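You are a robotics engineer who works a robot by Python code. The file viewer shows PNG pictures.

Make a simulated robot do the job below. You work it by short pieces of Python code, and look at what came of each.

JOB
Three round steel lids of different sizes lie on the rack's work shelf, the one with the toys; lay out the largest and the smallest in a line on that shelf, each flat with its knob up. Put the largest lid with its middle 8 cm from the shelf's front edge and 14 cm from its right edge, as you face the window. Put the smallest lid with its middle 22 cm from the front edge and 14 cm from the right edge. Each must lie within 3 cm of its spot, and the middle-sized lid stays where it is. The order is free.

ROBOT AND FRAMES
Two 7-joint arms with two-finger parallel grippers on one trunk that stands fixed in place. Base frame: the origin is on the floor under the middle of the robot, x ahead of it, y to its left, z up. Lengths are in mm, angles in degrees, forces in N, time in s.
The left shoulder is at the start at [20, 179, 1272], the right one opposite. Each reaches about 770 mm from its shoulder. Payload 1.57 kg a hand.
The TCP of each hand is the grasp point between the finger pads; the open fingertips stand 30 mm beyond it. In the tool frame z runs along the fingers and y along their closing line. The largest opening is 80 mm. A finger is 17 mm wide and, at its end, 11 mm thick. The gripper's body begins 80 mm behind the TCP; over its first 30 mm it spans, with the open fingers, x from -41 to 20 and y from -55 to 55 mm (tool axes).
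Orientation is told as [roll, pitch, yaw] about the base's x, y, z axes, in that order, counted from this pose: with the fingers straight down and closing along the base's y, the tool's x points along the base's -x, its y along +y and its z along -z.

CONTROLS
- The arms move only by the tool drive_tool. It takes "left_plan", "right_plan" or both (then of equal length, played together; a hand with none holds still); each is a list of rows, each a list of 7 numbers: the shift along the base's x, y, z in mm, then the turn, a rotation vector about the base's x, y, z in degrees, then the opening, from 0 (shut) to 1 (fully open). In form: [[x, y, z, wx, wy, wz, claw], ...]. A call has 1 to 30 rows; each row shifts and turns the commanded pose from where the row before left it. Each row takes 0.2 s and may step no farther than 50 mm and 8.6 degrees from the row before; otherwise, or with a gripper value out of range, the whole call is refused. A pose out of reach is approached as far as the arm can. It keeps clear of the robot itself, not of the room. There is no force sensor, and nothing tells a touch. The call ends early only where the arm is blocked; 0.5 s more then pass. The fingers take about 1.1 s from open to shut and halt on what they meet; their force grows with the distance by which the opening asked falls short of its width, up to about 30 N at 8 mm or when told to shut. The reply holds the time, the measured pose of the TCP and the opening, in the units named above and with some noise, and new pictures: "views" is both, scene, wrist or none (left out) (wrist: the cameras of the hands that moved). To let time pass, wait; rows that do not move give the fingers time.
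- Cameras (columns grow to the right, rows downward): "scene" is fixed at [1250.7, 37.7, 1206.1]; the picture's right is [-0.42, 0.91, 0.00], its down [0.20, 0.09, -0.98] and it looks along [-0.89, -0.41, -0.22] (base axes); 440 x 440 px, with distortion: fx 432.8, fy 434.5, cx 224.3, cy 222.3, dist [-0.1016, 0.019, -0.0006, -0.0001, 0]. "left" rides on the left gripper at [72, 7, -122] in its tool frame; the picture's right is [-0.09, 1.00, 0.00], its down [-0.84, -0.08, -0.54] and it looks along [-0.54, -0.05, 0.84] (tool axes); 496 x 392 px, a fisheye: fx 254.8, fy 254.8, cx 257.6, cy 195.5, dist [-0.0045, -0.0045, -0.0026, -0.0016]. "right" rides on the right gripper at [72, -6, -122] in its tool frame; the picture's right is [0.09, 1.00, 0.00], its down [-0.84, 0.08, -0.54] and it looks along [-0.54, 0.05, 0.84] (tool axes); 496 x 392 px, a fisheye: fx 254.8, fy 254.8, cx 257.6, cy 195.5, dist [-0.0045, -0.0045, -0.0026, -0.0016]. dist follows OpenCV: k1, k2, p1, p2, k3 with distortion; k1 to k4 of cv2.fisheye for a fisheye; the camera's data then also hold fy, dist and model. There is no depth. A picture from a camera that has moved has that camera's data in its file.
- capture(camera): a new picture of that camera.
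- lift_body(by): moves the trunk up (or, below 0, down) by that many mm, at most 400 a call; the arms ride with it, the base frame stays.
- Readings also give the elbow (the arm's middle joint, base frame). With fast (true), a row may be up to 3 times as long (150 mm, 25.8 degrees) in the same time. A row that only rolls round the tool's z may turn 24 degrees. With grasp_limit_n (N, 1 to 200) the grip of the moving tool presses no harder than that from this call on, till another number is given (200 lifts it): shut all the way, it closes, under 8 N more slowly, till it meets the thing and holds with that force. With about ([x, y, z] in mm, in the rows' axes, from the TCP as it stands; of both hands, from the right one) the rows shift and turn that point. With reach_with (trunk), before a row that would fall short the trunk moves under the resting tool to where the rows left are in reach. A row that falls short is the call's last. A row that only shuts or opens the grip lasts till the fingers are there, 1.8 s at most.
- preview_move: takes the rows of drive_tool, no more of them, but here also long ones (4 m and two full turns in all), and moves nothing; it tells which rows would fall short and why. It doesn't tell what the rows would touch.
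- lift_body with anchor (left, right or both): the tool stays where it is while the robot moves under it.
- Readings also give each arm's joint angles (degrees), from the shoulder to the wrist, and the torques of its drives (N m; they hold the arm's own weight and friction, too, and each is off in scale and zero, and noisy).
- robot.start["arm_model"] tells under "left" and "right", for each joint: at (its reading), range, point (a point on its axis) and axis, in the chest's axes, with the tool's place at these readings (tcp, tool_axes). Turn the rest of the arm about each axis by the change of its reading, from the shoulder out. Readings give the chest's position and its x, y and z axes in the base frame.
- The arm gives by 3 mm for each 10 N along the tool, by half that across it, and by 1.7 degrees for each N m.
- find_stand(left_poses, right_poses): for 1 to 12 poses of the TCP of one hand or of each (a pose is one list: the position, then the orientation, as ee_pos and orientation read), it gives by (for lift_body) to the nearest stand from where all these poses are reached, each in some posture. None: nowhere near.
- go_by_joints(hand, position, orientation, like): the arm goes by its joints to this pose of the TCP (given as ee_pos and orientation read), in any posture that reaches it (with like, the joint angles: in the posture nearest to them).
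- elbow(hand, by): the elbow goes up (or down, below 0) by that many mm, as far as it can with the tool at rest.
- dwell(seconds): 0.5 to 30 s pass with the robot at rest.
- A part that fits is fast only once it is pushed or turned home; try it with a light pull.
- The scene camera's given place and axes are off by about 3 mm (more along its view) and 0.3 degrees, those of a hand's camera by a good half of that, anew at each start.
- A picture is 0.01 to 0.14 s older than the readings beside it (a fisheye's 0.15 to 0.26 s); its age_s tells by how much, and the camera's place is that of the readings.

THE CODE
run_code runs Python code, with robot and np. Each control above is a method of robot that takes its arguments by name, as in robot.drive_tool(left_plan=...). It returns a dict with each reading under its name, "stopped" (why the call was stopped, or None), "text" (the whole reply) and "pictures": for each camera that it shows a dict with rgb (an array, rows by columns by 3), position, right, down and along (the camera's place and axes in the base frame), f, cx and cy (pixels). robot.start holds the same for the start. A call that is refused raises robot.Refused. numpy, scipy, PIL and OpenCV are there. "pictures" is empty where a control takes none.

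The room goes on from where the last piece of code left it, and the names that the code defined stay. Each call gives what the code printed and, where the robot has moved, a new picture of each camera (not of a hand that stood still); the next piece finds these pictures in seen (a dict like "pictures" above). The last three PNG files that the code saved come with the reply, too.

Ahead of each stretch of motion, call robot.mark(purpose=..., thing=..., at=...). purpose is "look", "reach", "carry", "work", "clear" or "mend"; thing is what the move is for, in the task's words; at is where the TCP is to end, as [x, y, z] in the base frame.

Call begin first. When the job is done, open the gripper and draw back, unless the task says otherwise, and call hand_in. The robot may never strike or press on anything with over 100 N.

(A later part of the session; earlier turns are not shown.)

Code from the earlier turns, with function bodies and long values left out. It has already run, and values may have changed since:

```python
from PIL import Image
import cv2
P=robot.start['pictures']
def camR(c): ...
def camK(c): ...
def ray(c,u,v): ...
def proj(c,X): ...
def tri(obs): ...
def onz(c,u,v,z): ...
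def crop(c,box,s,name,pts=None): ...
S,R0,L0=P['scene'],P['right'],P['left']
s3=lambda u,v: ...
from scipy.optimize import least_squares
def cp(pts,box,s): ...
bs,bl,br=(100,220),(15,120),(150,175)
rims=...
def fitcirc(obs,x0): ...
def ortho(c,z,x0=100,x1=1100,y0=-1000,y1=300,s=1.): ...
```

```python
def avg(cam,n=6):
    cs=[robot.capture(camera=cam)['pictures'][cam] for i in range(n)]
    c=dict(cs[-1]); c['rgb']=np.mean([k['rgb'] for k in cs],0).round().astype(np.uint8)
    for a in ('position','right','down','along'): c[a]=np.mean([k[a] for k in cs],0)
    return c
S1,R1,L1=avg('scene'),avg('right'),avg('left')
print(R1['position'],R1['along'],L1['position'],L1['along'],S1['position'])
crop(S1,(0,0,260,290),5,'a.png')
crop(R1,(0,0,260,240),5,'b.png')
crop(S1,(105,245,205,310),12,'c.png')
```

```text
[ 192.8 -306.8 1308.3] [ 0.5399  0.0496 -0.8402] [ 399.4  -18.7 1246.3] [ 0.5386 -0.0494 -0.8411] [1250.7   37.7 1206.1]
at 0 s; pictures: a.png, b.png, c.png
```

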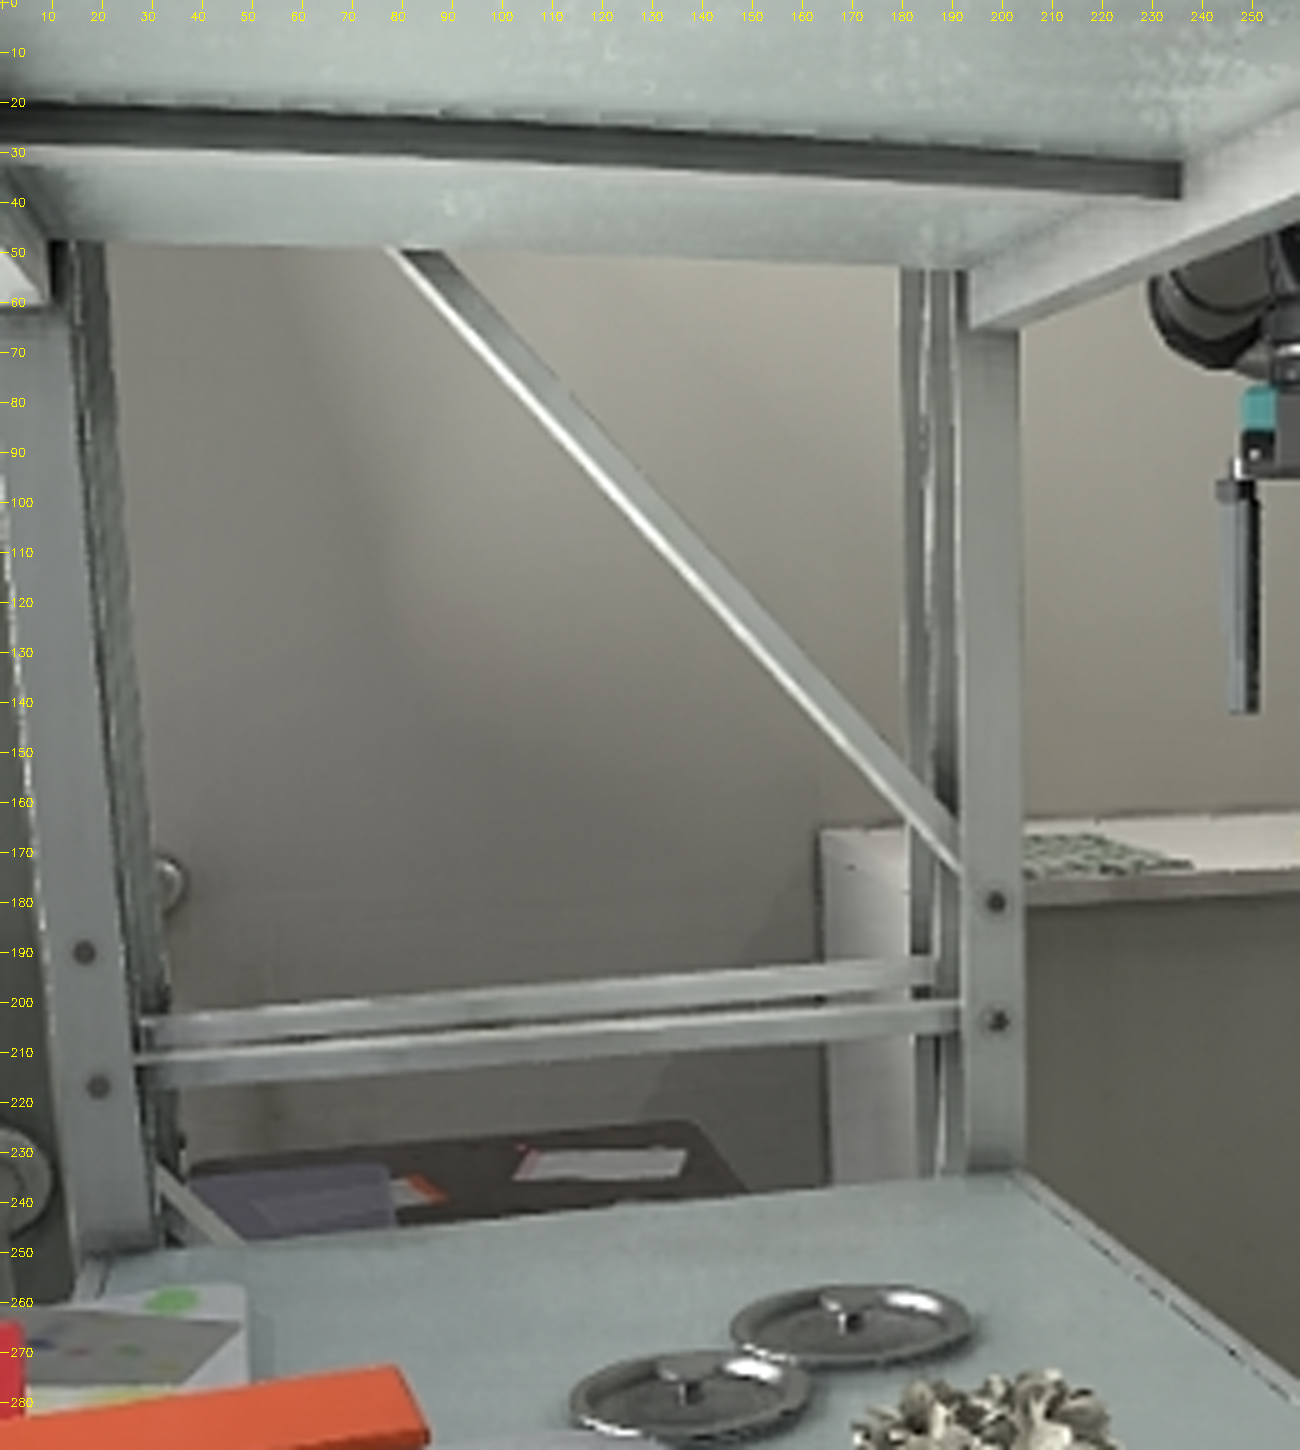

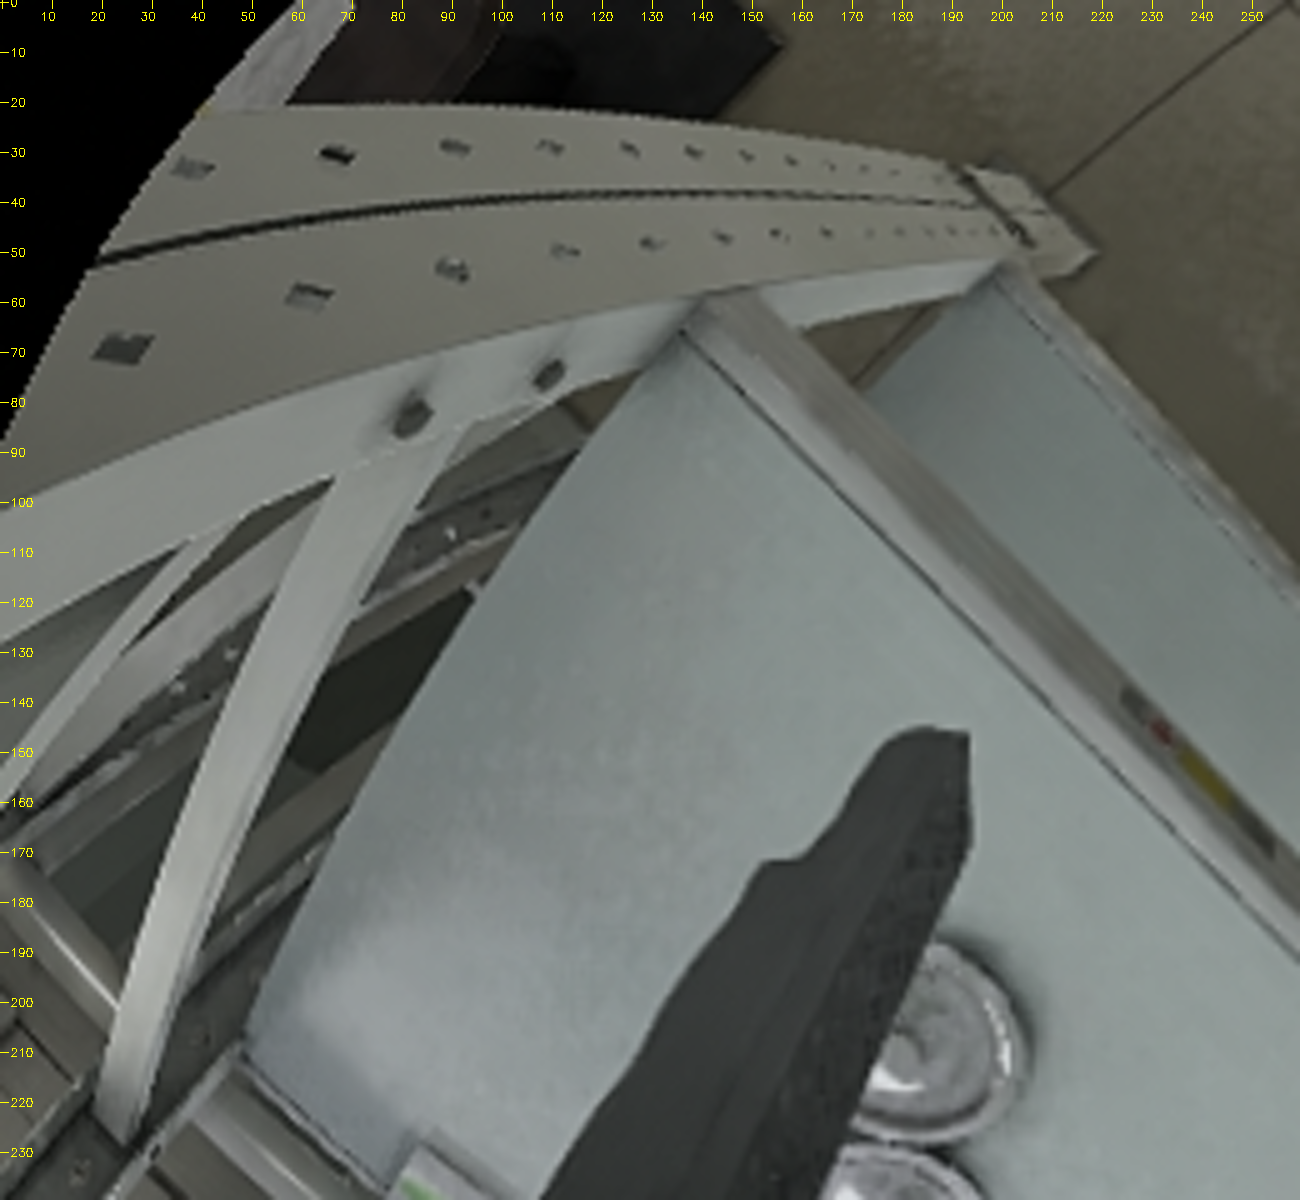

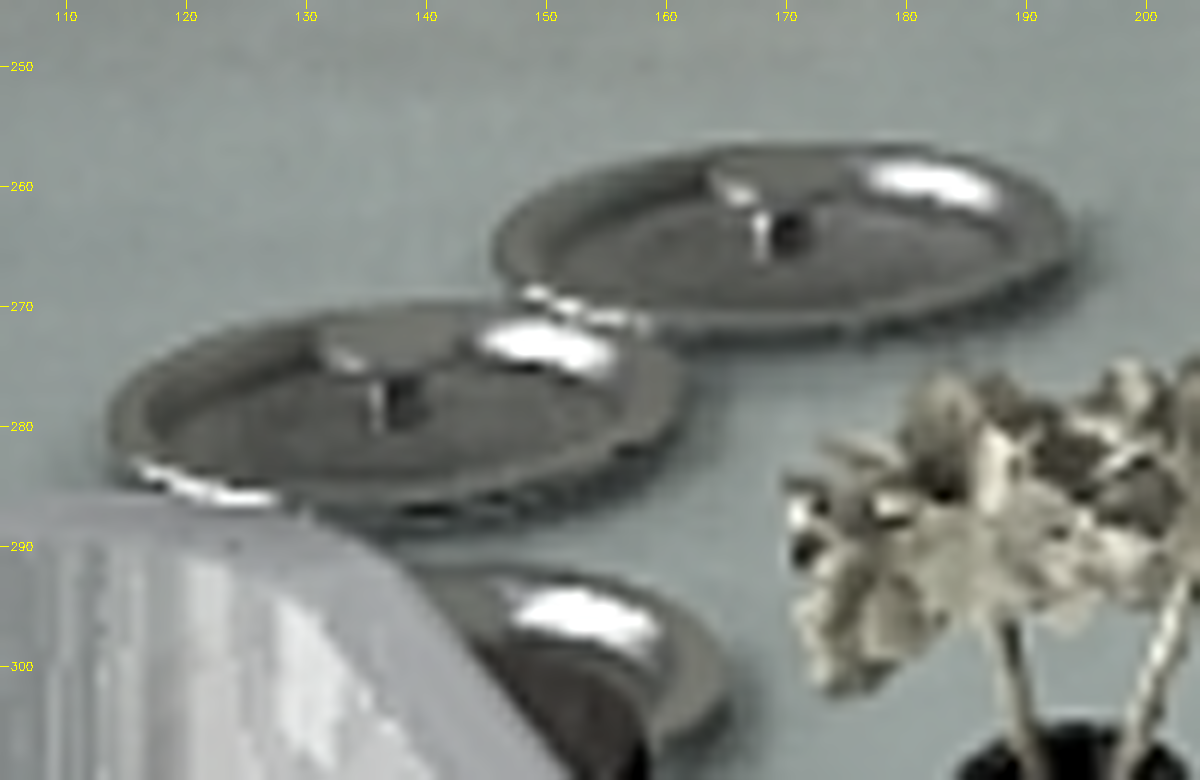

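```python
from scipy.ndimage import map_coordinates, gaussian_filter
from scipy.spatial.transform import Rotation as Rot
def trace(c,p0,p1,ts,mode,w=3.5):
    g=gaussian_filter(c['rgb'].astype(float).mean(2),.6); out=[]
    p0=np.array(p0,float);p1=np.array(p1,float)
    for t in ts:
        X=p0+(p1-p0)*t; q=proj(c,[X,X+(p1-p0)*.005]); d=q[1]-q[0]; d/=np.linalg.norm(d); n=np.array([-d[1],d[0]])
        s=np.arange(-w,w+.01,.1)
        pr=np.mean([map_coordinates(g,[(q[0]+k*d)[1]+s*n[1],(q[0]+k*d)[0]+s*n[0]],order=3) for k in np.arange(-3,3.1,1)],0)
        if mode=='dark': 
            d2=np.gradient(np.gradient(pr)); i=np.argmax(d2)
        else: i=np.argmax(abs(np.gradient(pr)))
        out.append(q[0]+s[i]*n)
    return np.array(out)
c0=tri([(S1,201.5,233.8),(R1,136,66)]); c1=tri([(S1,21.5,250.5),(R1,48.5,209.5)]); print(c0,c1)
print('bolts',tri([(S1,198.7,180),(R1,82,83)]),tri([(S1,199,203.6),(R1,109.5,74.5)]))
f0=np.array([217,-502,908.]); f1=np.array([735,-3,908.]); r1=np.array([548,-828,908.])
seam={'S':trace(S1,f0,f1,np.linspace(.1,.95,12),'dark'),'R':trace(R1,f0,f1,np.linspace(.03,.9,14),'dark'),'L':trace(L1,f0,f1,[.15,.2,.3,.4,.5,.6,.8,.85,.9,1,1.08],'dark')}
redge={'S':trace(S1,f0,r1,np.linspace(.2,.8,8),'edge'),'R':trace(R1,f0,r1,np.linspace(.12,.9,10),'edge')}
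cams={'S':S1,'R':R1,'L':L1}
for k,n in zip('SRL','abc'):
    c=cams[k]; pts=list(seam[k])+list(redge.get(k,[]))
    crop(c,(0,0,c['rgb'].shape[1],c['rgb'].shape[0]),3,n+'.png',pts)
```

```text
(array([ 220.6609253 , -503.25114822,  910.45880705]), [2.2, 2.2]) (array([ 550.20218695, -830.2290291 ,  905.89365231]), [4.6, 4.6])
bolts (array([ 223.9630988 , -506.74902552, 1058.14404563]), [4.0, 4.0]) (array([ 224.07413021, -506.31879869,  994.18993892]), [4.1, 4.1])
at 0 s; pictures: a.png, b.png, c.png
```

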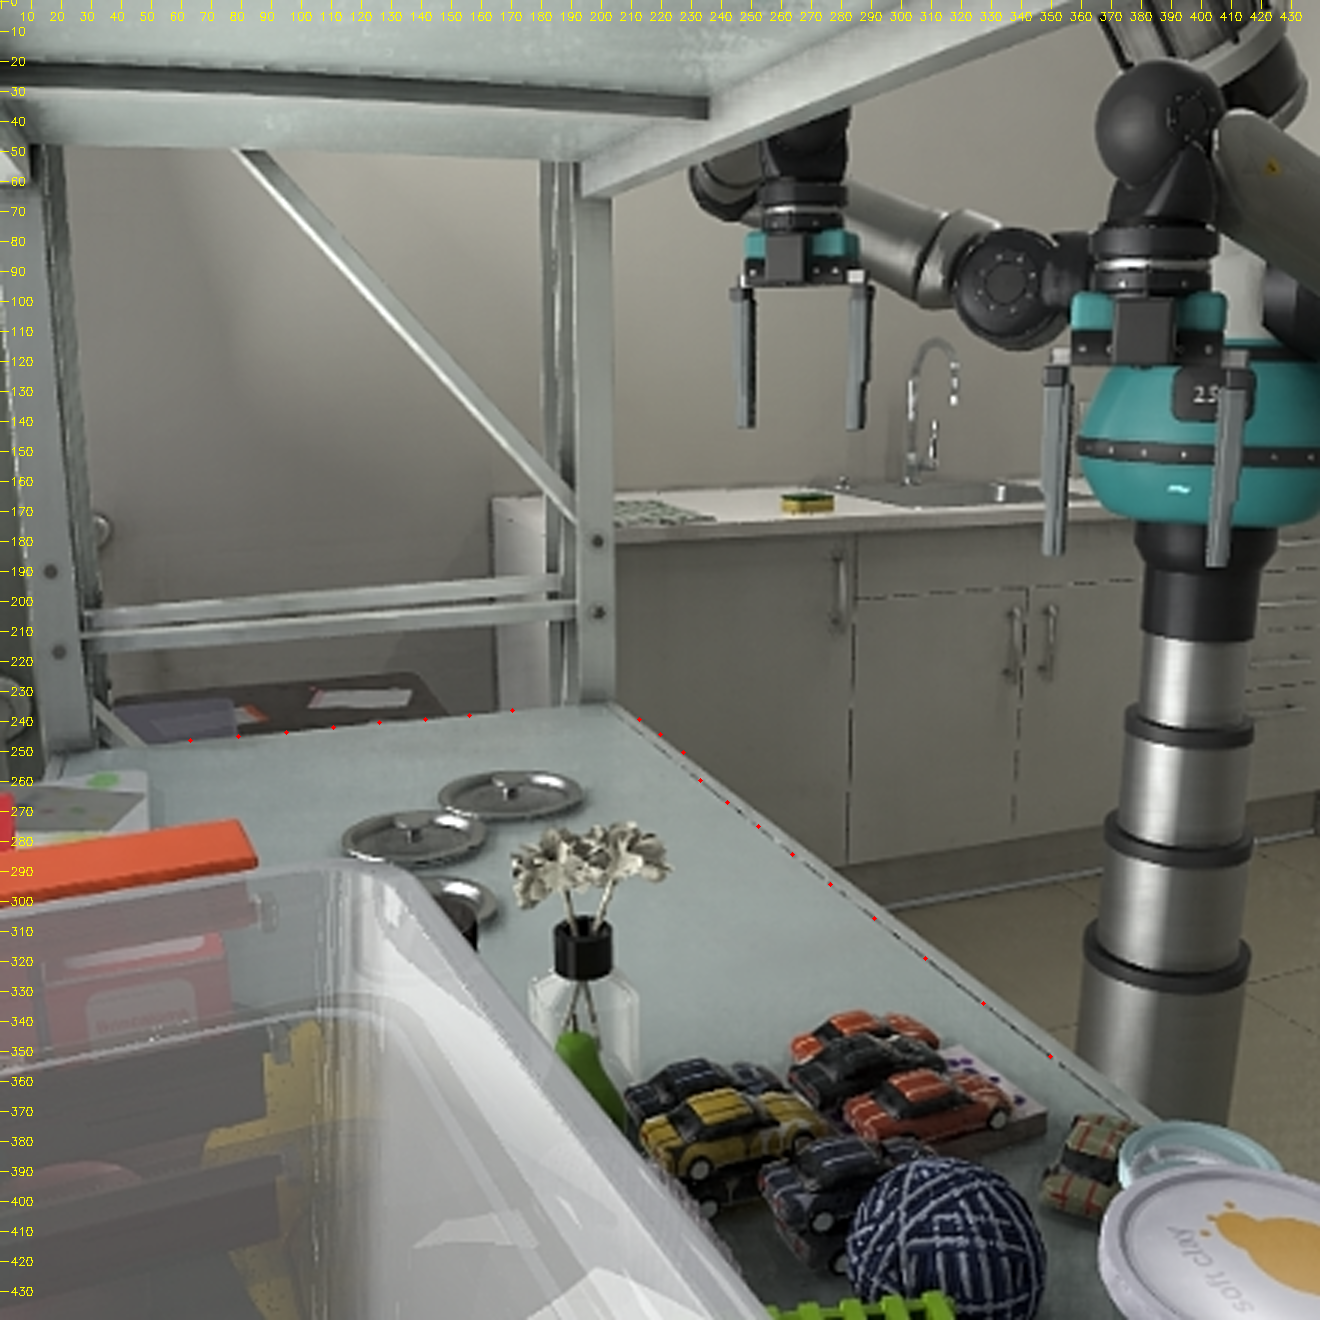

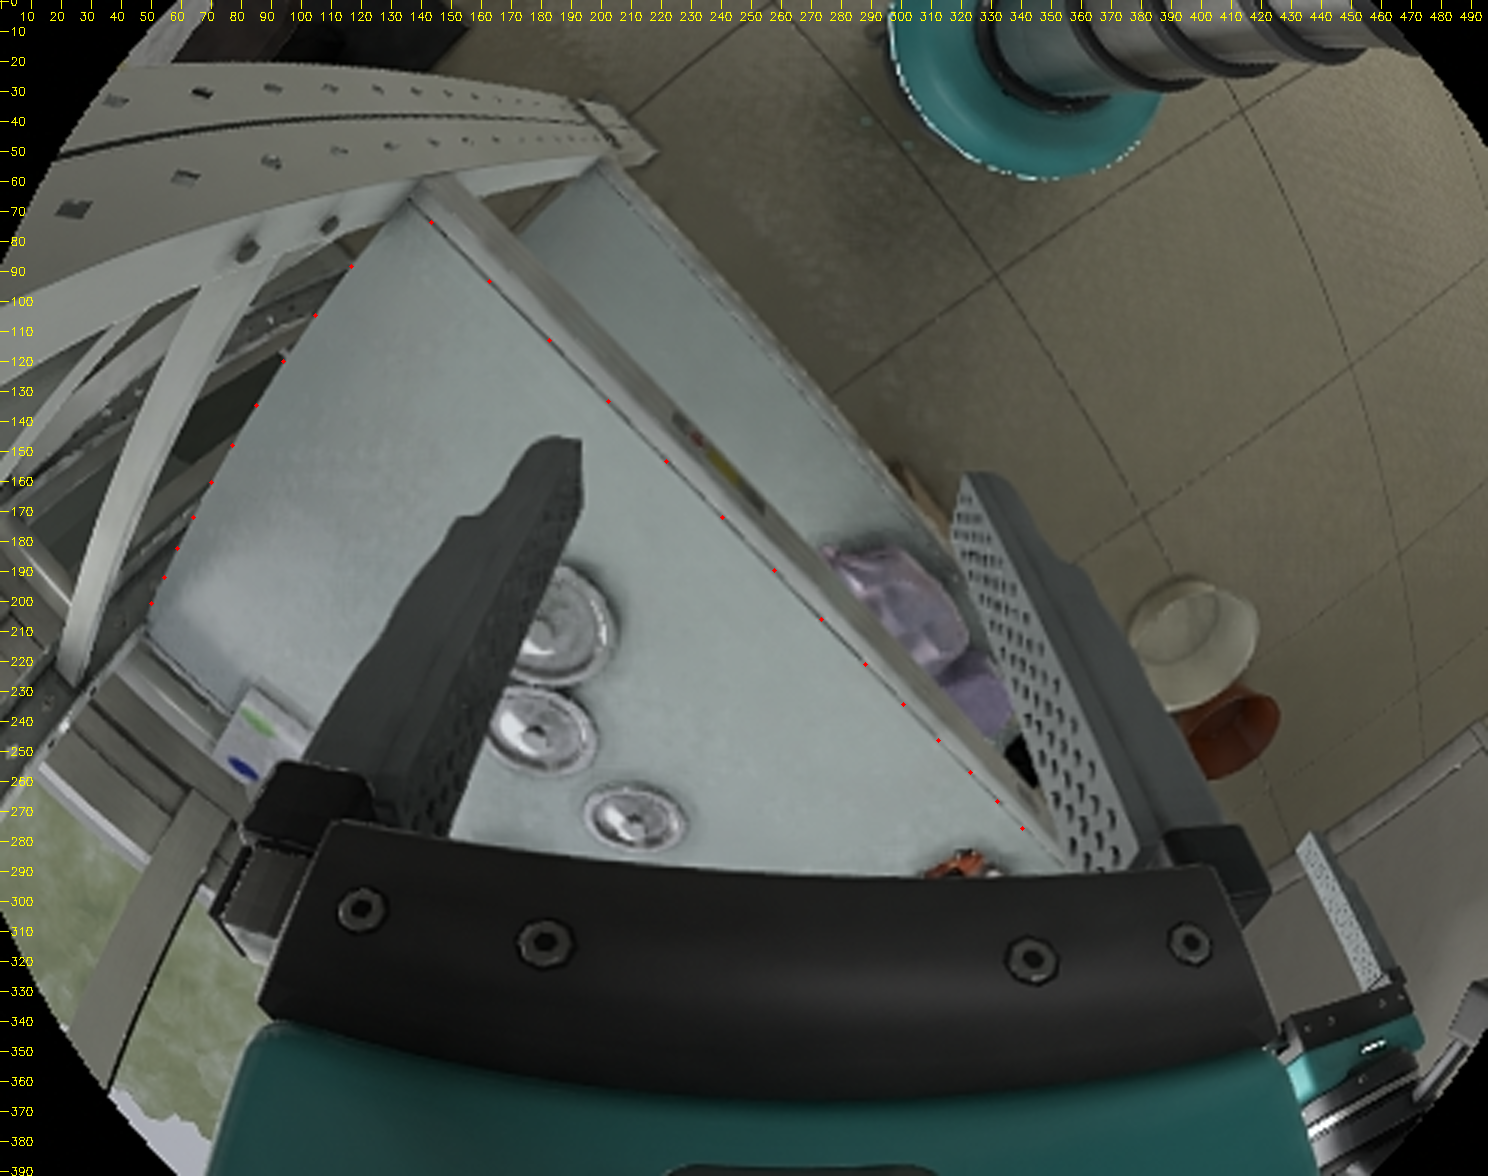

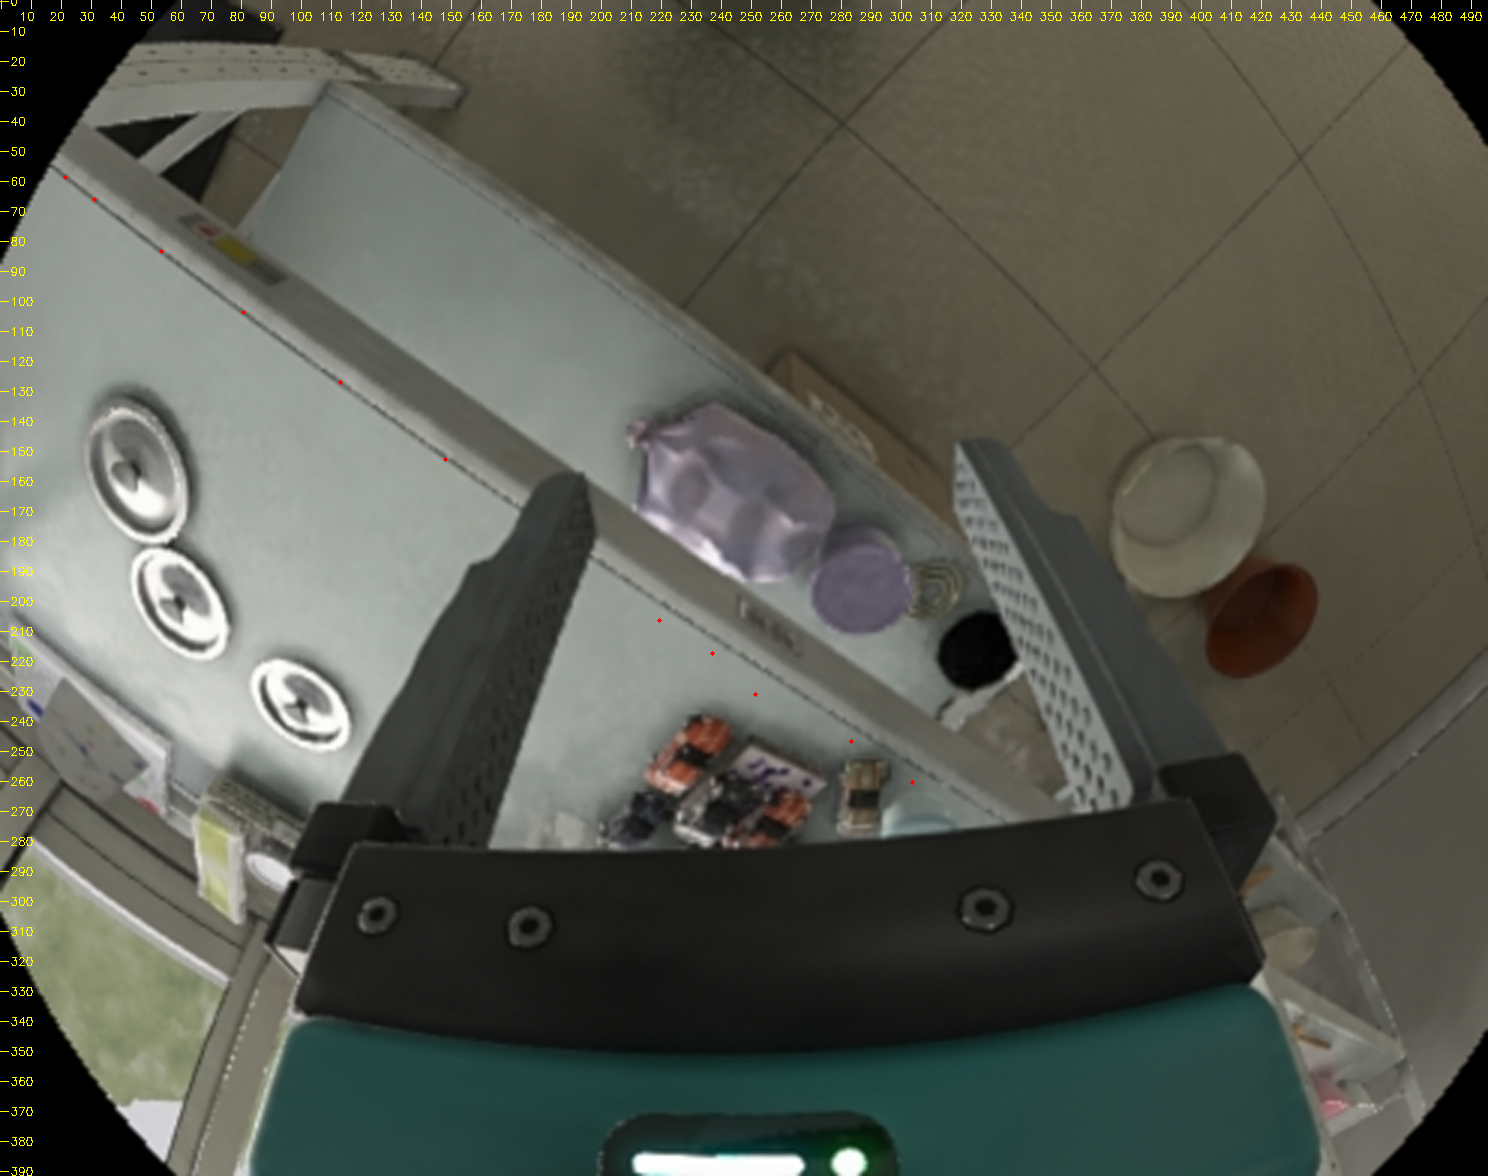

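```python
f0=np.array([219,-502,908.]); f1=np.array([731,1,908.])
seam={'S':trace(S1,f0,f1,np.linspace(.35,.95,10),'dark',2.5),'R':trace(R1,f0,f1,np.linspace(.03,.9,14),'dark'),'L':trace(L1,f0,f1,[.15,.2,.3,.4,.5,.6,.8,.85,.9,1,1.08],'dark')}
for k in 'SRL':
    print(k,np.array([onz(cams[k],*p,906)[:2] for p in seam[k]]).round(1).tolist())
def pert(c,x):
    c=dict(c); Rm=Rot.from_rotvec(np.radians(x[3:6])).as_matrix()
    c['position']=c['position']+x[:3]
    for a in ('right','down','along'): c[a]=Rm@c[a]
    return c
key={id(S):'S',id(R0):'R',id(L0):'L'}
pts3=[([('S',(198.7,180)),('R',(82,83))],[224,-506,1058]),([('S',(199,203.6)),('R',(109.5,74.5))],[224,-506,994]),
      ([('S',(169.5,259)),('R',(179.2,210.7)),('L',(40.9,158.3))],[492,-435,921]),
      ([('S',(137.2,272.7)),('R',(177.7,247.3)),('L',(56.7,203))],[592,-449,921]),
      ([('R',(211,276.7)),('L',(98,237.3))],[682,-376,921])]
def res(x):
    cs={k:pert(cams[k],x[6*i:6*i+6]) for i,k in enumerate('SRL')}
    r=list(x[0:3]/3)+list(x[3:6]/.3)+list(x[6:9]/2)+list(x[9:12]/.2)+list(x[12:15]/2)+list(x[15:18]/.2)
    cx,cy,z,a=x[18:22]; u=np.array([np.cos(a),np.sin(a),0]); v=np.array([np.sin(a),-np.cos(a),0]); C=np.array([cx,cy,z])
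    for dd,dirn in ((seam,u),(redge,v)):
        for k,ps in dd.items():
            n=np.cross(C-cs[k]['position'],dirn); n/=np.linalg.norm(n)
            for p in ps: r.append(ray(cs[k],*p)[1]@n*cs[k]['f']/.6)
    i=22
    for L in 'ABC':
        X=x[i:i+4]; i+=4
        for c,ps in rims[L]:
            c=cs[key[id(c)]]
            for p in ps:
                q=onz(c,*p,X[2]); e=q[:2]-X[:2]; e=X[:2]+e/np.linalg.norm(e)*X[3]
                t=np.array([-(e-X[:2])[1],(e-X[:2])[0]])*.01
                pp=proj(c,[[*e,X[2]],[*(e+t),X[2]]]); d=pp[1]-pp[0]; d/=np.linalg.norm(d); w=np.array(p)-pp[0]
                r.append((d[0]*w[1]-d[1]*w[0])/.7)
    for obs,_ in pts3:
        X=x[i:i+3]; i+=3
        for k,p in obs: r+=list((proj(cs[k],X)[0]-p)/.7)
    return np.array(r)
x0=np.r_[np.zeros(18),219,-502,907,np.radians(44.5),492.7,-434.9,911.6,52,592.5,-448.7,911,47.5,682,-376.6,911,41.6,np.concatenate([p[1] for p in pts3])]
sol=least_squares(res,x0,loss='soft_l1'); x=sol.x
sd=np.sqrt(np.diag(np.linalg.inv(sol.jac.T@sol.jac)))
np.set_printoptions(suppress=True,precision=2,linewidth=160)
print(x[:18].reshape(3,6)); print(x[18:21],np.degrees(x[21]),sd[18:22]); print(x[22:34].reshape(3,4),sd[22:34]); print(x[34:].reshape(-1,3)); print(np.sqrt(np.mean(sol.fun**2)))
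BA=x.copy()
```

```text
S [[396.4, -327.7], [429.9, -294.2], [464.6, -260.5], [498.6, -226.8], [532.3, -193.2], [566.1, -159.6], [600.0, -125.9], [633.6, -92.1], [667.6, -58.3], [701.7, -24.5]]
R [[235.1, -488.5], [269.3, -454.4], [303.1, -419.8], [337.5, -386.0], [371.5, -351.8], [405.2, -317.5], [439.4, -283.5], [473.5, -249.6], [507.4, -215.5], [541.4, -181.6], [575.6, -147.7], [609.0, -113.6], [642.6, -79.5], [676.0, -45.5]]
L [[294.7, -426.8], [320.2, -401.2], [371.3, -350.2], [422.3, -299.4], [473.1, -248.5], [524.1, -197.9], [625.3, -96.5], [650.7, -71.3], [675.7, -45.9], [726.3, 4.4], [766.8, 44.6]]
[[-0.55  0.14 -1.44  0.08 -0.38 -0.14]
 [ 0.3  -1.02 -0.43 -0.01  0.04 -0.06]
 [-0.06  0.93  1.15 -0.07 -0.03  0.06]]
[ 218.72 -508.29  901.33] 45.025931057524424 [2.04 3.18 3.09 0.  ]
[[ 494.76 -436.65  907.2    51.94]
 [ 595.18 -448.84  907.77   47.04]
 [ 686.44 -378.27  907.23   42.92]] [2.17 2.62 2.77 0.58 2.47 2.57 2.68 0.58 2.83 2.39 2.62 0.74]
[[ 223.12 -507.82 1051.52]
 [ 223.18 -507.35  986.78]
 [ 493.08 -436.    917.46]
 [ 594.71 -449.06  917.72]
 [ 685.46 -376.03  917.57]]
0.4255067344105454
at 0 s; pictures: none, as the robot has not moved
```

```python
Sc,Rc,Lc=[pert(cams[k],BA[6*i:6*i+6]) for i,k in enumerate('SRL')]
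C0=BA[18:21].copy(); a=BA[21]; U=np.array([np.cos(a),np.sin(a),0]); V=np.array([np.sin(a),-np.cos(a),0])
toS=lambda X:np.stack([(np.array(X)-C0)@U,(np.array(X)-C0)@V,np.array(X)[...,2]],-1)
frS=lambda u,v,z:np.array([*(C0+u*U+v*V)[:2],z])
def onv(c,px,py,v):
    o,d=ray(c,px,py); t=(v-(o-C0)@V)/(d@V); return toS(o+d*t)
def onu(c,px,py,u):
    o,d=ray(c,px,py); t=(u-(o-C0)@U)/(d@U); return toS(o+d*t)
for i,n in enumerate('ABC'): print(n,toS(BA[22+4*i:25+4*i]))
print('beam outer (scene)',[toS(onz(Sc,*p,901.3)) for p in [(205,233.8),(259.5,276),(358,352)]])
print('post front face',[onv(Rc,*p,-12) for p in [(141,58.5),(60,76),(60,44),(60,20.5),(0,100)]])
print('post side face',[onu(Rc,*p,0) for p in [(60,76),(60,98),(20,119),(20,91)]],[onu(Sc,*p,0) for p in [(203.5,100),(191.5,100)]])
print('upper beam',onu(Sc,203.3,65.3,0),onu(Sc,194,65,0),onu(Sc,193,53.3,0),onu(Sc,100,49.5,0),[onv(Sc,*p,-12) for p in [(259,43),(365,0)]])
print('side bars',[onu(Sc,*p,-10) for p in [(190,202),(30,213),(190,170),(85,50)]])
print('shoulder',toS([20,-179,1272]),'elbow',toS([37.2,-449.5,1387.3]),'tcp',toS([265.3,-299.7,1184.9]),'wrist',toS([265.3,-299.7,1395]))
print('left tcp',toS([471.7,-23.4,1125.3]))
print('flowers',[toS(onz(Sc,195,375,901.3))])
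im=ortho(Lc,901.3,250,900,-750,-50,1.8); Image.fromarray(im).save('a.png')
im=ortho(Rc,901.3,150,800,-850,-150,1.8); Image.fromarray(im).save('b.png')
r=robot.preview_move(right_plan=[[100,-50,-150,0,0,0,1]]); print(r)
```

```text
A [245.77 144.64 907.2 ]
B [308.13 224.3  907.77]
C [422.56 238.98 907.23]
beam outer (scene) [array([  5.54, -12.86, 901.3 ]), array([365.94, -11.62, 901.3 ]), array([687.67, -10.33, 901.3 ])]
post front face [array([ -2.58, -12.  , 891.14]), array([  -4.67,  -12.  , 1096.15]), array([ -57.93,  -12.  , 1053.09]), array([-114.21,  -12.  , 1011.05]), array([  -3.84,  -12.  , 1179.95])]
post side face [array([   0.  ,  -17.38, 1103.85]), array([   0.  ,   20.55, 1078.43]), array([   0.  ,   23.52, 1142.94]), array([   0.  ,  -16.48, 1159.74])] [array([  -0.  ,  -14.49, 1260.91]), array([  -0.  ,   18.26, 1260.5 ])]
upper beam [  -0.    -14.81 1348.74] [  -0.     10.31 1348.54] [  -0.     12.61 1377.46] [  -0.    244.96 1377.43] [array([ 347.34,  -12.  , 1348.62]), array([ 654. ,  -12. , 1352.2])]
side bars [array([-10.  ,  24.18, 990.53]), array([-10.  , 434.81, 990.93]), array([ -10.  ,   22.53, 1077.79]), array([ -10.  ,  279.47, 1376.73])]
shoulder [  92.49 -373.32 1272.  ] elbow [ -86.71 -169.96 1387.3 ] tcp [ 180.48 -114.48 1184.9 ] wrist [ 180.48 -114.48 1395.  ]
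left tcp [ 521.82 -163.75 1125.3 ]
flowers [array([659.76, 212.81, 901.3 ])]
{'stopped': None, 'text': 'every row is in reach', 'every row is in reach': '', 'pictures': {}}
at 0 s; pictures: scene, a.png, b.png
```

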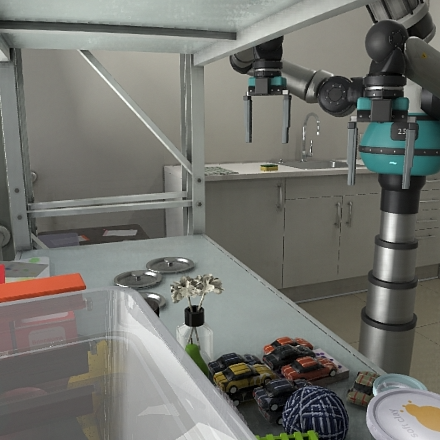

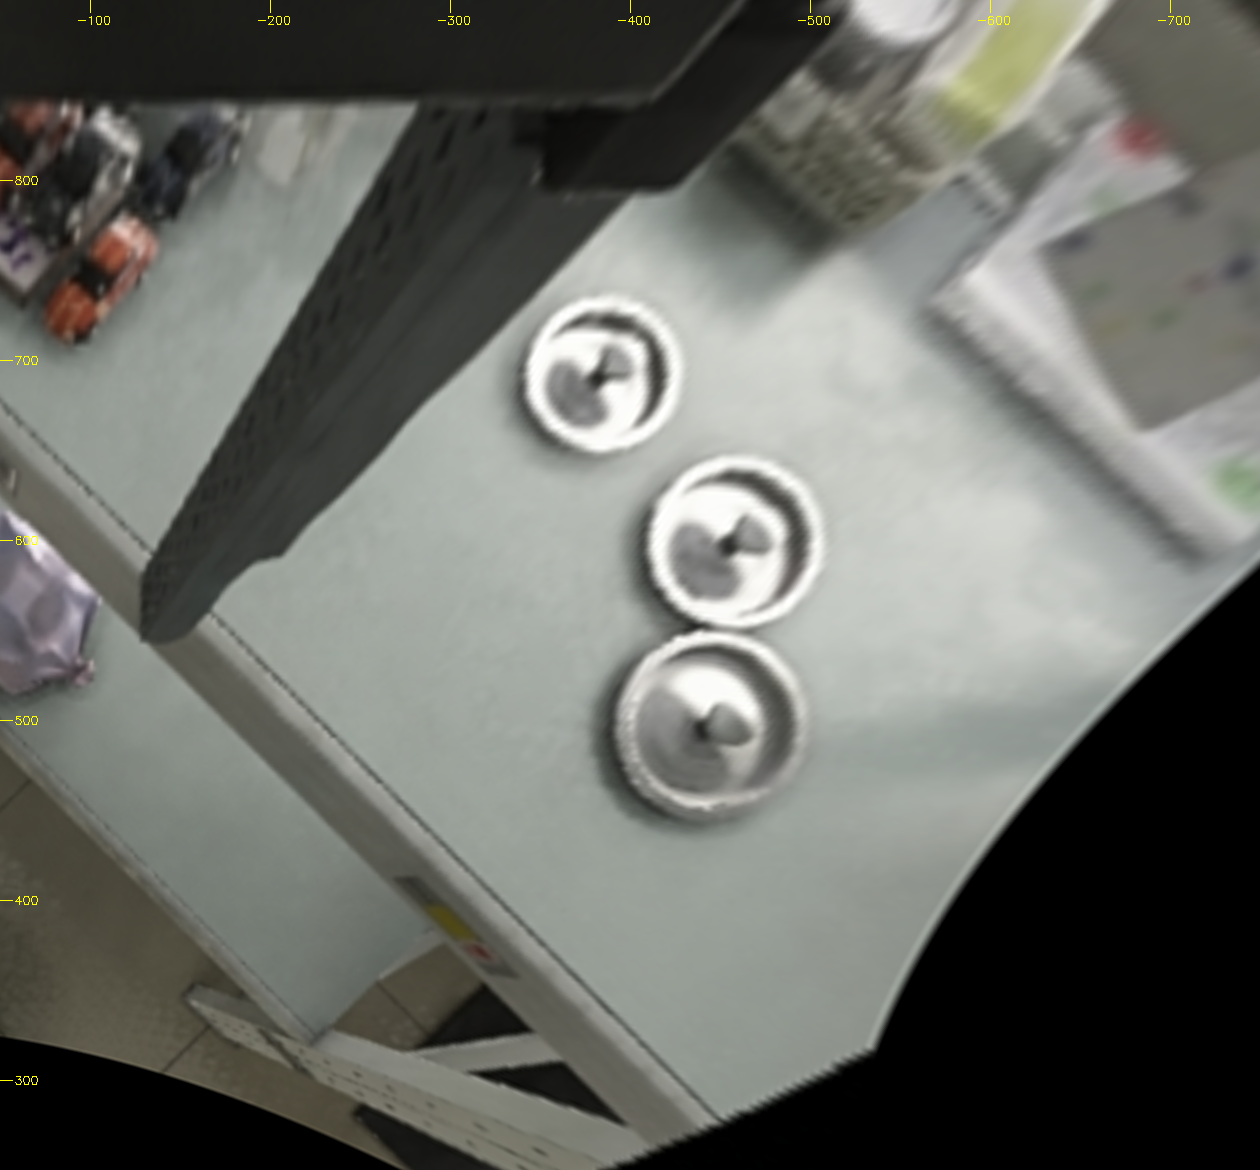

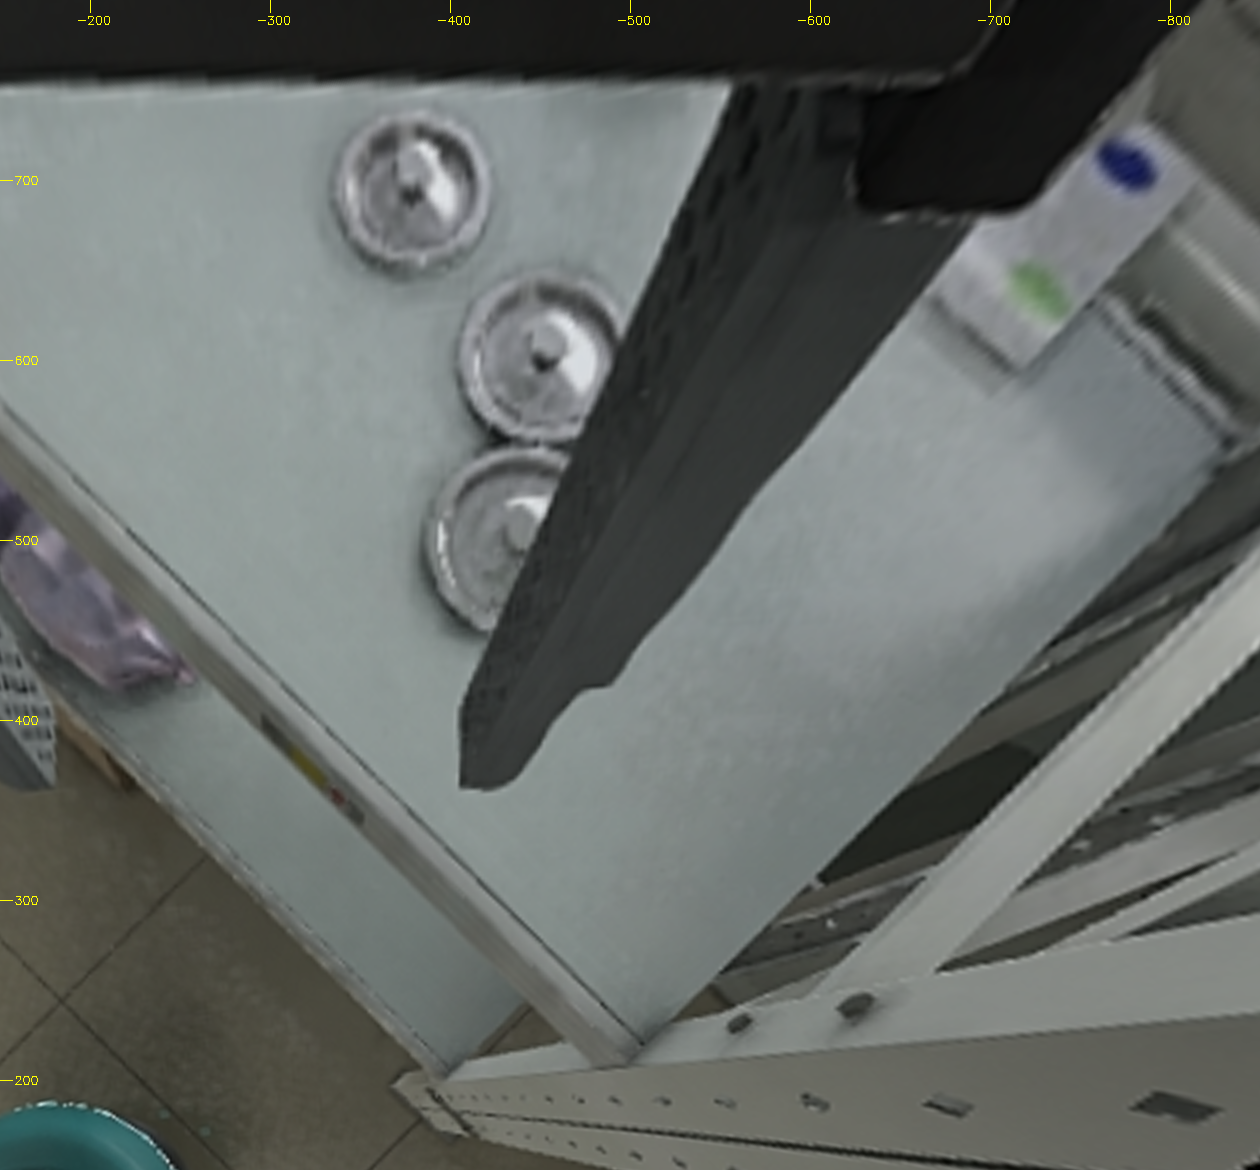

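```python
AM=robot.start['arm_model']['right']
R00=np.diag([-1.,1,-1])
def fk(q,chest):
    Rm=np.eye(3); t=np.zeros(3); pts=[]; ax=[]
    for i in range(7):
        p=np.array(AM['point'][i]); a=np.array(AM['axis'][i]); a=a/np.linalg.norm(a)
        pts.append(Rm@p+t+chest); ax.append(Rm@a)
        Ri=Rot.from_rotvec(a*np.radians(q[i]-AM['at'][i])).as_matrix()
        t=Rm@(p-Ri@p)+t; Rm=Rm@Ri
    return Rm@np.array(AM['tcp'])+t+chest, Rm@np.array(AM['tool_axes']).T, np.array(pts), np.array(ax)
def toolR(tilt,az): return (Rot.from_euler('z',az,degrees=True)*Rot.from_euler('y',-tilt,degrees=True)).as_matrix()@R00
def rpy2R(o): return Rot.from_euler('xyz',o,degrees=True).as_matrix()@R00
def R2rpy(Rm): return Rot.from_matrix(Rm@R00).as_euler('xyz',degrees=True)
def ikstep(q,p,Rm,chest):
    q=np.array(q,float); rg=np.array(AM['range'])
    for it in range(60):
        x,Rx,pts,ax=fk(q,chest)
        e=np.r_[p-x,200*Rot.from_matrix(Rm@Rx.T).as_rotvec()]
        if np.linalg.norm(e)<.05: break
        J=np.vstack([np.cross(ax,x-pts).T,200*ax.T])
        q=np.clip(q+np.degrees(J.T@np.linalg.solve(J@J.T+25*np.eye(6),e)),rg[:,0],rg[:,1])
    return q,np.linalg.norm(e)
def clear(q,chest):
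    x,Rx,pts,ax=fk(q,chest); ch=[pts[1],pts[3],pts[5],x-80*Rx[:,2]]
    Q=toS(np.vstack([np.linspace(ch[i],ch[i+1],30) for i in range(3)]))
    box=lambda lo,hi:np.linalg.norm(np.maximum(0,np.maximum(np.array(lo)-Q,Q-np.array(hi))),axis=1).min()
    return round(box([-115,-17,0],[0,470,2000])),round(box([-115,-17,1348],[1500,470,1400])),round(box([-115,-14,850],[1500,470,901]))
def sim(q,chest,poses,n=12):
    for name,p,Rm in poses:
        x,Rx,_,_=fk(q,chest); rv=Rot.from_matrix(Rm@Rx.T).as_rotvec(); cl=[]
        for t in np.linspace(0,1,n+1)[1:]:
            q,e=ikstep(q,x+(p-x)*t,Rot.from_rotvec(rv*t).as_matrix()@Rx,chest); cl.append(clear(q,chest))
        print(name,q.round(0),'err',round(e,1),'elbow',toS(fk(q,chest)[2][3]).round(0),'clear',np.min(cl,0))
    return q
def gp(k,tilt,az,up=0,back=0,d=23):
    Rm=toolR(tilt,az); return np.array(k)-(d+back)*Rm[:,2]+[0,0,up],Rm
kC=np.array([686,-377.5,916]); kA=np.array([494.5,-436.5,916]); tA=frS(140,72,916); tC=frS(140,212,916)
print(tA,tC)
q0=np.array(robot.start['right_joint angles'])
for dz in (-100,-150,-200):
    chest=np.array([.5,-1.2,1272.5+dz]); print(dz)
    sim(q0,chest,[('preC',*gp(kC,45,-17,20,50)),('C',*gp(kC,45,-17)),('upC',*gp(kC,45,-17,45)),('overtC',*gp(tC,45,-48,45)),('tC',*gp(tC,45,-48)),('off',*gp(tC,45,-48,40,20)),
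       ('preA',*gp(kA,15,-35,0,50)),('A',*gp(kA,15,-35)),('tA',*gp(tA,15,-42)),('end',*gp(tA,15,-42,60,40))])
```

```text
[ 368.61 -460.13  916.  ] [ 467.65 -559.08  916.  ]
-100
preC [-65. 144.  30.  68.  84. -26.  63.] err 0.0 elbow [ 142.  -95. 1253.] clear [105  97 143]
C [-66. 147.  22.  53. 105. -16.  51.] err 124.3 elbow [ 155.  -97. 1250.] clear [166 121 135]
upC [-66. 147.  26.  52. 108. -22.  43.] err 74.6 elbow [ 156.  -98. 1251.] clear [175 119 186]
overtC [-38. 134. -10.  93.  58. -28. 110.] err 0.0 elbow [  42. -119. 1310.] clear [ 90  93 133]
tC [-47. 129.  -4.  91.  49. -31. 117.] err 0.0 elbow [  40. -104. 1277.] clear [ 83 102  88]
off [-34. 134. -12.  98.  57. -30. 111.] err 0.0 elbow [  35. -126. 1321.] clear [ 83 101  92]
preA [-45. 136.  12.  80. 122. -49.  43.] err 0.0 elbow [  70. -111. 1303.] clear [101  87 144]
A [-55. 136.  14.  75. 123. -44.  42.] err 0.0 elbow [  87.  -98. 1274.] clear [115  89 114]
tA [-26. 130. -15. 105. 108. -34.  60.] err 0.0 elbow [   5. -137. 1324.] clear [ 84 101 114]
end [ -8. 134. -16. 106. 118. -49.  51.] err 0.0 elbow [ -22. -180. 1362.] clear [ 84  79 123]
-150
preC [-59. 143.  30.  69.  91. -31.  55.] err 0.0 elbow [ 133. -101. 1226.] clear [108 127 143]
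C [-66. 147.  27.  52. 108. -23.  43.] err 69.4 elbow [ 157.  -98. 1202.] clear [159 151 115]
upC [-66. 147.  33.  52. 108. -30.  38.] err 26.9 elbow [ 159.  -99. 1203.] clear [176 162 141]
overtC [-29. 132.  -9.  94.  70. -33.  94.] err 0.0 elbow [  18. -135. 1277.] clear [ 83 124 133]
tC [-36. 128.  -6.  93.  59. -33. 103.] err 0.0 elbow [  20. -119. 1250.] clear [ 78 131  88]
off [-25. 133. -11.  98.  69. -35.  96.] err 0.0 elbow [  12. -143. 1287.] clear [ 79 129  92]
preA [-40. 135.  15.  78. 121. -58.  42.] err 0.0 elbow [  58. -119. 1266.] clear [ 92 114 144]
A [-48. 134.  16.  75. 121. -52.  41.] err 0.0 elbow [  72. -106. 1242.] clear [112 116 114]
tA [-15. 125. -12. 105. 106. -48.  57.] err 0.0 elbow [ -30. -154. 1274.] clear [ 76 132 114]
end [ -2. 130. -11. 103. 117. -62.  50.] err 0.0 elbow [ -44. -189. 1306.] clear [ 77  96 123]
-200
preC [-54. 143.  32.  67.  98. -36.  47.] err 0.0 elbow [ 127. -108. 1195.] clear [112 157 143]
C [-66. 147.  33.  52. 107. -31.  38.] err 22.8 elbow [ 159.  -99. 1154.] clear [158 178  97]
upC [-65. 147.  40.  50. 106. -38.  34.] err 0.2 elbow [ 160. -101. 1160.] clear [179 200 106]
overtC [-20. 121.   2.  93.  73. -49.  77.] err 0.0 elbow [ -29. -140. 1205.] clear [ 64 168 133]
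tC [-26. 119.   2.  94.  65. -46.  85.] err 0.0 elbow [ -25. -130. 1188.] clear [ 61 182  88]
off [-16. 121.  -0.  97.  72. -51.  78.] err 0.0 elbow [ -36. -148. 1210.] clear [ 62 178  92]
preA [-38. 132.  24.  74. 117. -69.  41.] err 0.0 elbow [  47. -122. 1217.] clear [ 71 144 144]
A [-45. 132.  24.  73. 116. -63.  41.] err 0.0 elbow [  56. -110. 1198.] clear [104 147 114]
tA [ -5. 114.  -2. 103.  99. -70.  57.] err 0.0 elbow [ -70. -156. 1186.] clear [ 64 170 114]
end [  1. 121.   4.  98. 109. -81.  52.] err 0.0 elbow [ -66. -177. 1224.] clear [ 65 108 123]
at 0 s; pictures: none, as the robot has not moved
```

```python
rng=np.random.default_rng(0); rg=np.array(AM['range'])
def scan(p,Rm,chest,n=60):
    out=[]
    for i in range(n):
        q,e=ikstep(rng.uniform([-66,20,-100,30,0,-100,-50],[120,147,120,120,164,0,150]),p,Rm,chest)
        if e<.5 and q[5]<0 and q[4]>-20: out.append(q)
    out.sort(key=lambda q:q[0]); return out
for dz in (-150,):
    chest=np.array([.5,-1.2,1272.5+dz])
    for name,p,Rm in [('C',*gp(kC,45,-17)),('tC',*gp(tC,45,-48)),('A',*gp(kA,20,-35)),('tA',*gp(tA,20,-42))]:
        o=scan(p,Rm,chest); print(name,len(o))
        for q in o[::max(1,len(o)//8)]: print('  ',q.round(0),toS(fk(q,chest)[2][3]).round(0),clear(q,chest))
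ps=[gp(kC,45,-17),gp(kC,45,-17,45),gp(tC,45,-48),gp(kA,20,-35),gp(tA,20,-42)]
print(robot.find_stand(right_poses=[[*map(float,p),*map(float,R2rpy(Rm))] for p,Rm in ps])['text'])
```

```text
C 21
   [ 60.  18.  -1.  50.   6. -67.   5.] [ 207. -128. 1009.] (235, 267, 88)
   [ 62.  28. -24.  50.  24. -64.  17.] [ 175. -109. 1024.] (198, 267, 88)
   [ 64.   5.  30.  50. -18. -65. -11.] [ 255. -154. 1016.] (286, 267, 88)
   [ 67.  34. -43.  50.  36. -60.  24.] [ 158.  -98. 1043.] (177, 267, 88)
   [ 71.  37. -56.  50.  44. -57.  29.] [ 149.  -92. 1059.] (167, 267, 88)
   [ 79.  40. -75.  50.  54. -51.  35.] [ 143.  -87. 1083.] (159, 266, 88)
   [ 86.  40. -92.  50.  64. -46.  39.] [ 143.  -84. 1106.] (158, 249, 88)
   [  99.   37. -123.   50.   83.  -36.   43.] [ 153.  -87. 1144.] (168, 215, 88)
   [ 101.   36. -131.   50.   89.  -33.   44.] [ 159.  -89. 1154.] (174, 207, 88)
   [ 106.   32. -145.   50.  102.  -27.   43.] [ 172.  -95. 1170.] (189, 194, 88)
   [ 106.   31. -147.   50.  104.  -26.   42.] [ 174.  -95. 1172.] (191, 193, 88)
tC 30
   [-66. 100.  54.  93.  49. -60.  77.] [ -56. -120. 1137.] (44, 233, 88)
   [-50. 104.  33.  93.  51. -56.  81.] [ -50. -119. 1158.] (46, 215, 88)
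   [-41. 109.  19.  93.  54. -51.  86.] [ -40. -118. 1182.] (49, 194, 88)
   [-39. 111.  15.  93.  54. -50.  87.] [ -35. -117. 1190.] (51, 187, 88)
   [-36. 121.   1.  93.  58. -40.  97.] [  -5. -118. 1230.] (65, 155, 88)
   [ 23.  66. -10.  93.  32. -78.  54.] [ -43. -133. 1021.] (55, 267, 88)
   [ 34.  76. -31.  93.  39. -72.  64.] [ -57. -127. 1066.] (47, 267, 88)
   [ 37.  77. -35.  93.  40. -71.  65.] [ -58. -126. 1071.] (46, 267, 88)
   [ 71.  81. -77.  93.  45. -65.  71.] [ -60. -122. 1106.] (44, 255, 88)
   [ 130.   76. -147.   93.   51.  -56.   81.] [ -50. -119. 1159.] (46, 215, 88)
A 38
   [-66. 116.  58.  82.  86. -69.  54.] [  16.  -93. 1170.] (71, 190, 112)
   [-66. 116.  58.  82.  86. -69.  54.] [  16.  -93. 1170.] (71, 190, 112)
   [-52. 123.  34.  82.  97. -59.  54.] [  31.  -99. 1209.] (83, 161, 112)
   [-50. 125.  30.  82.  99. -56.  53.] [  35. -101. 1217.] (87, 155, 112)
   [-48. 128.  24.  82. 104. -53.  52.] [  44. -104. 1230.] (94, 146, 112)
   [-43. 147.  -4.  82. 139. -35.  36.] [ 110. -127. 1281.] (152, 120, 112)
   [  46.   35.    2.   82.   20. -112.   22.] [ 109. -118.  979.] (147, 213, 112)
   [  53.   54.  -28.   82.   49. -100.   41.] [  42.  -98. 1034.] (89, 213, 112)
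   [ 90.  66. -88.  82.  74. -80.  52.] [  12.  -91. 1124.] (67, 213, 112)
   [ 121.   61. -134.   82.   90.  -64.   54.] [  22.  -95. 1188.] (75, 177, 112)
tA 37
   [-66.  90.  69. 110.  73. -83.  63.] [ -95. -147. 1123.] (62, 213, 112)
   [-66.  90.  69. 110.  73. -83.  63.] [ -95. -147. 1123.] (62, 213, 112)
   [-63.  90.  66. 110.  73. -83.  63.] [ -95. -147. 1123.] (62, 213, 112)
   [-35.  90.  38. 110.  73. -83.  63.] [ -95. -147. 1122.] (62, 213, 112)
   [-13.  89.  16. 110.  72. -84.  62.] [ -95. -147. 1119.] (62, 213, 112)
   [  2.  97.  -5. 110.  77. -76.  65.] [ -94. -148. 1156.] (63, 209, 112)
   [ 23.  91. -21. 110.  74. -82.  63.] [ -95. -147. 1127.] (62, 213, 112)
   [ 64.  90. -61. 110.  73. -83.  63.] [ -95. -147. 1124.] (62, 213, 112)
   [ 148.   91. -145.  110.   73.  -83.   63.] [ -95. -147. 1122.] (62, 213, 112)
   [ 150.   91. -147.  110.   73.  -83.   63.] [ -95. -147. 1121.] (62, 213, 112)
by: -200.0
at 0 s; pictures: scene
```

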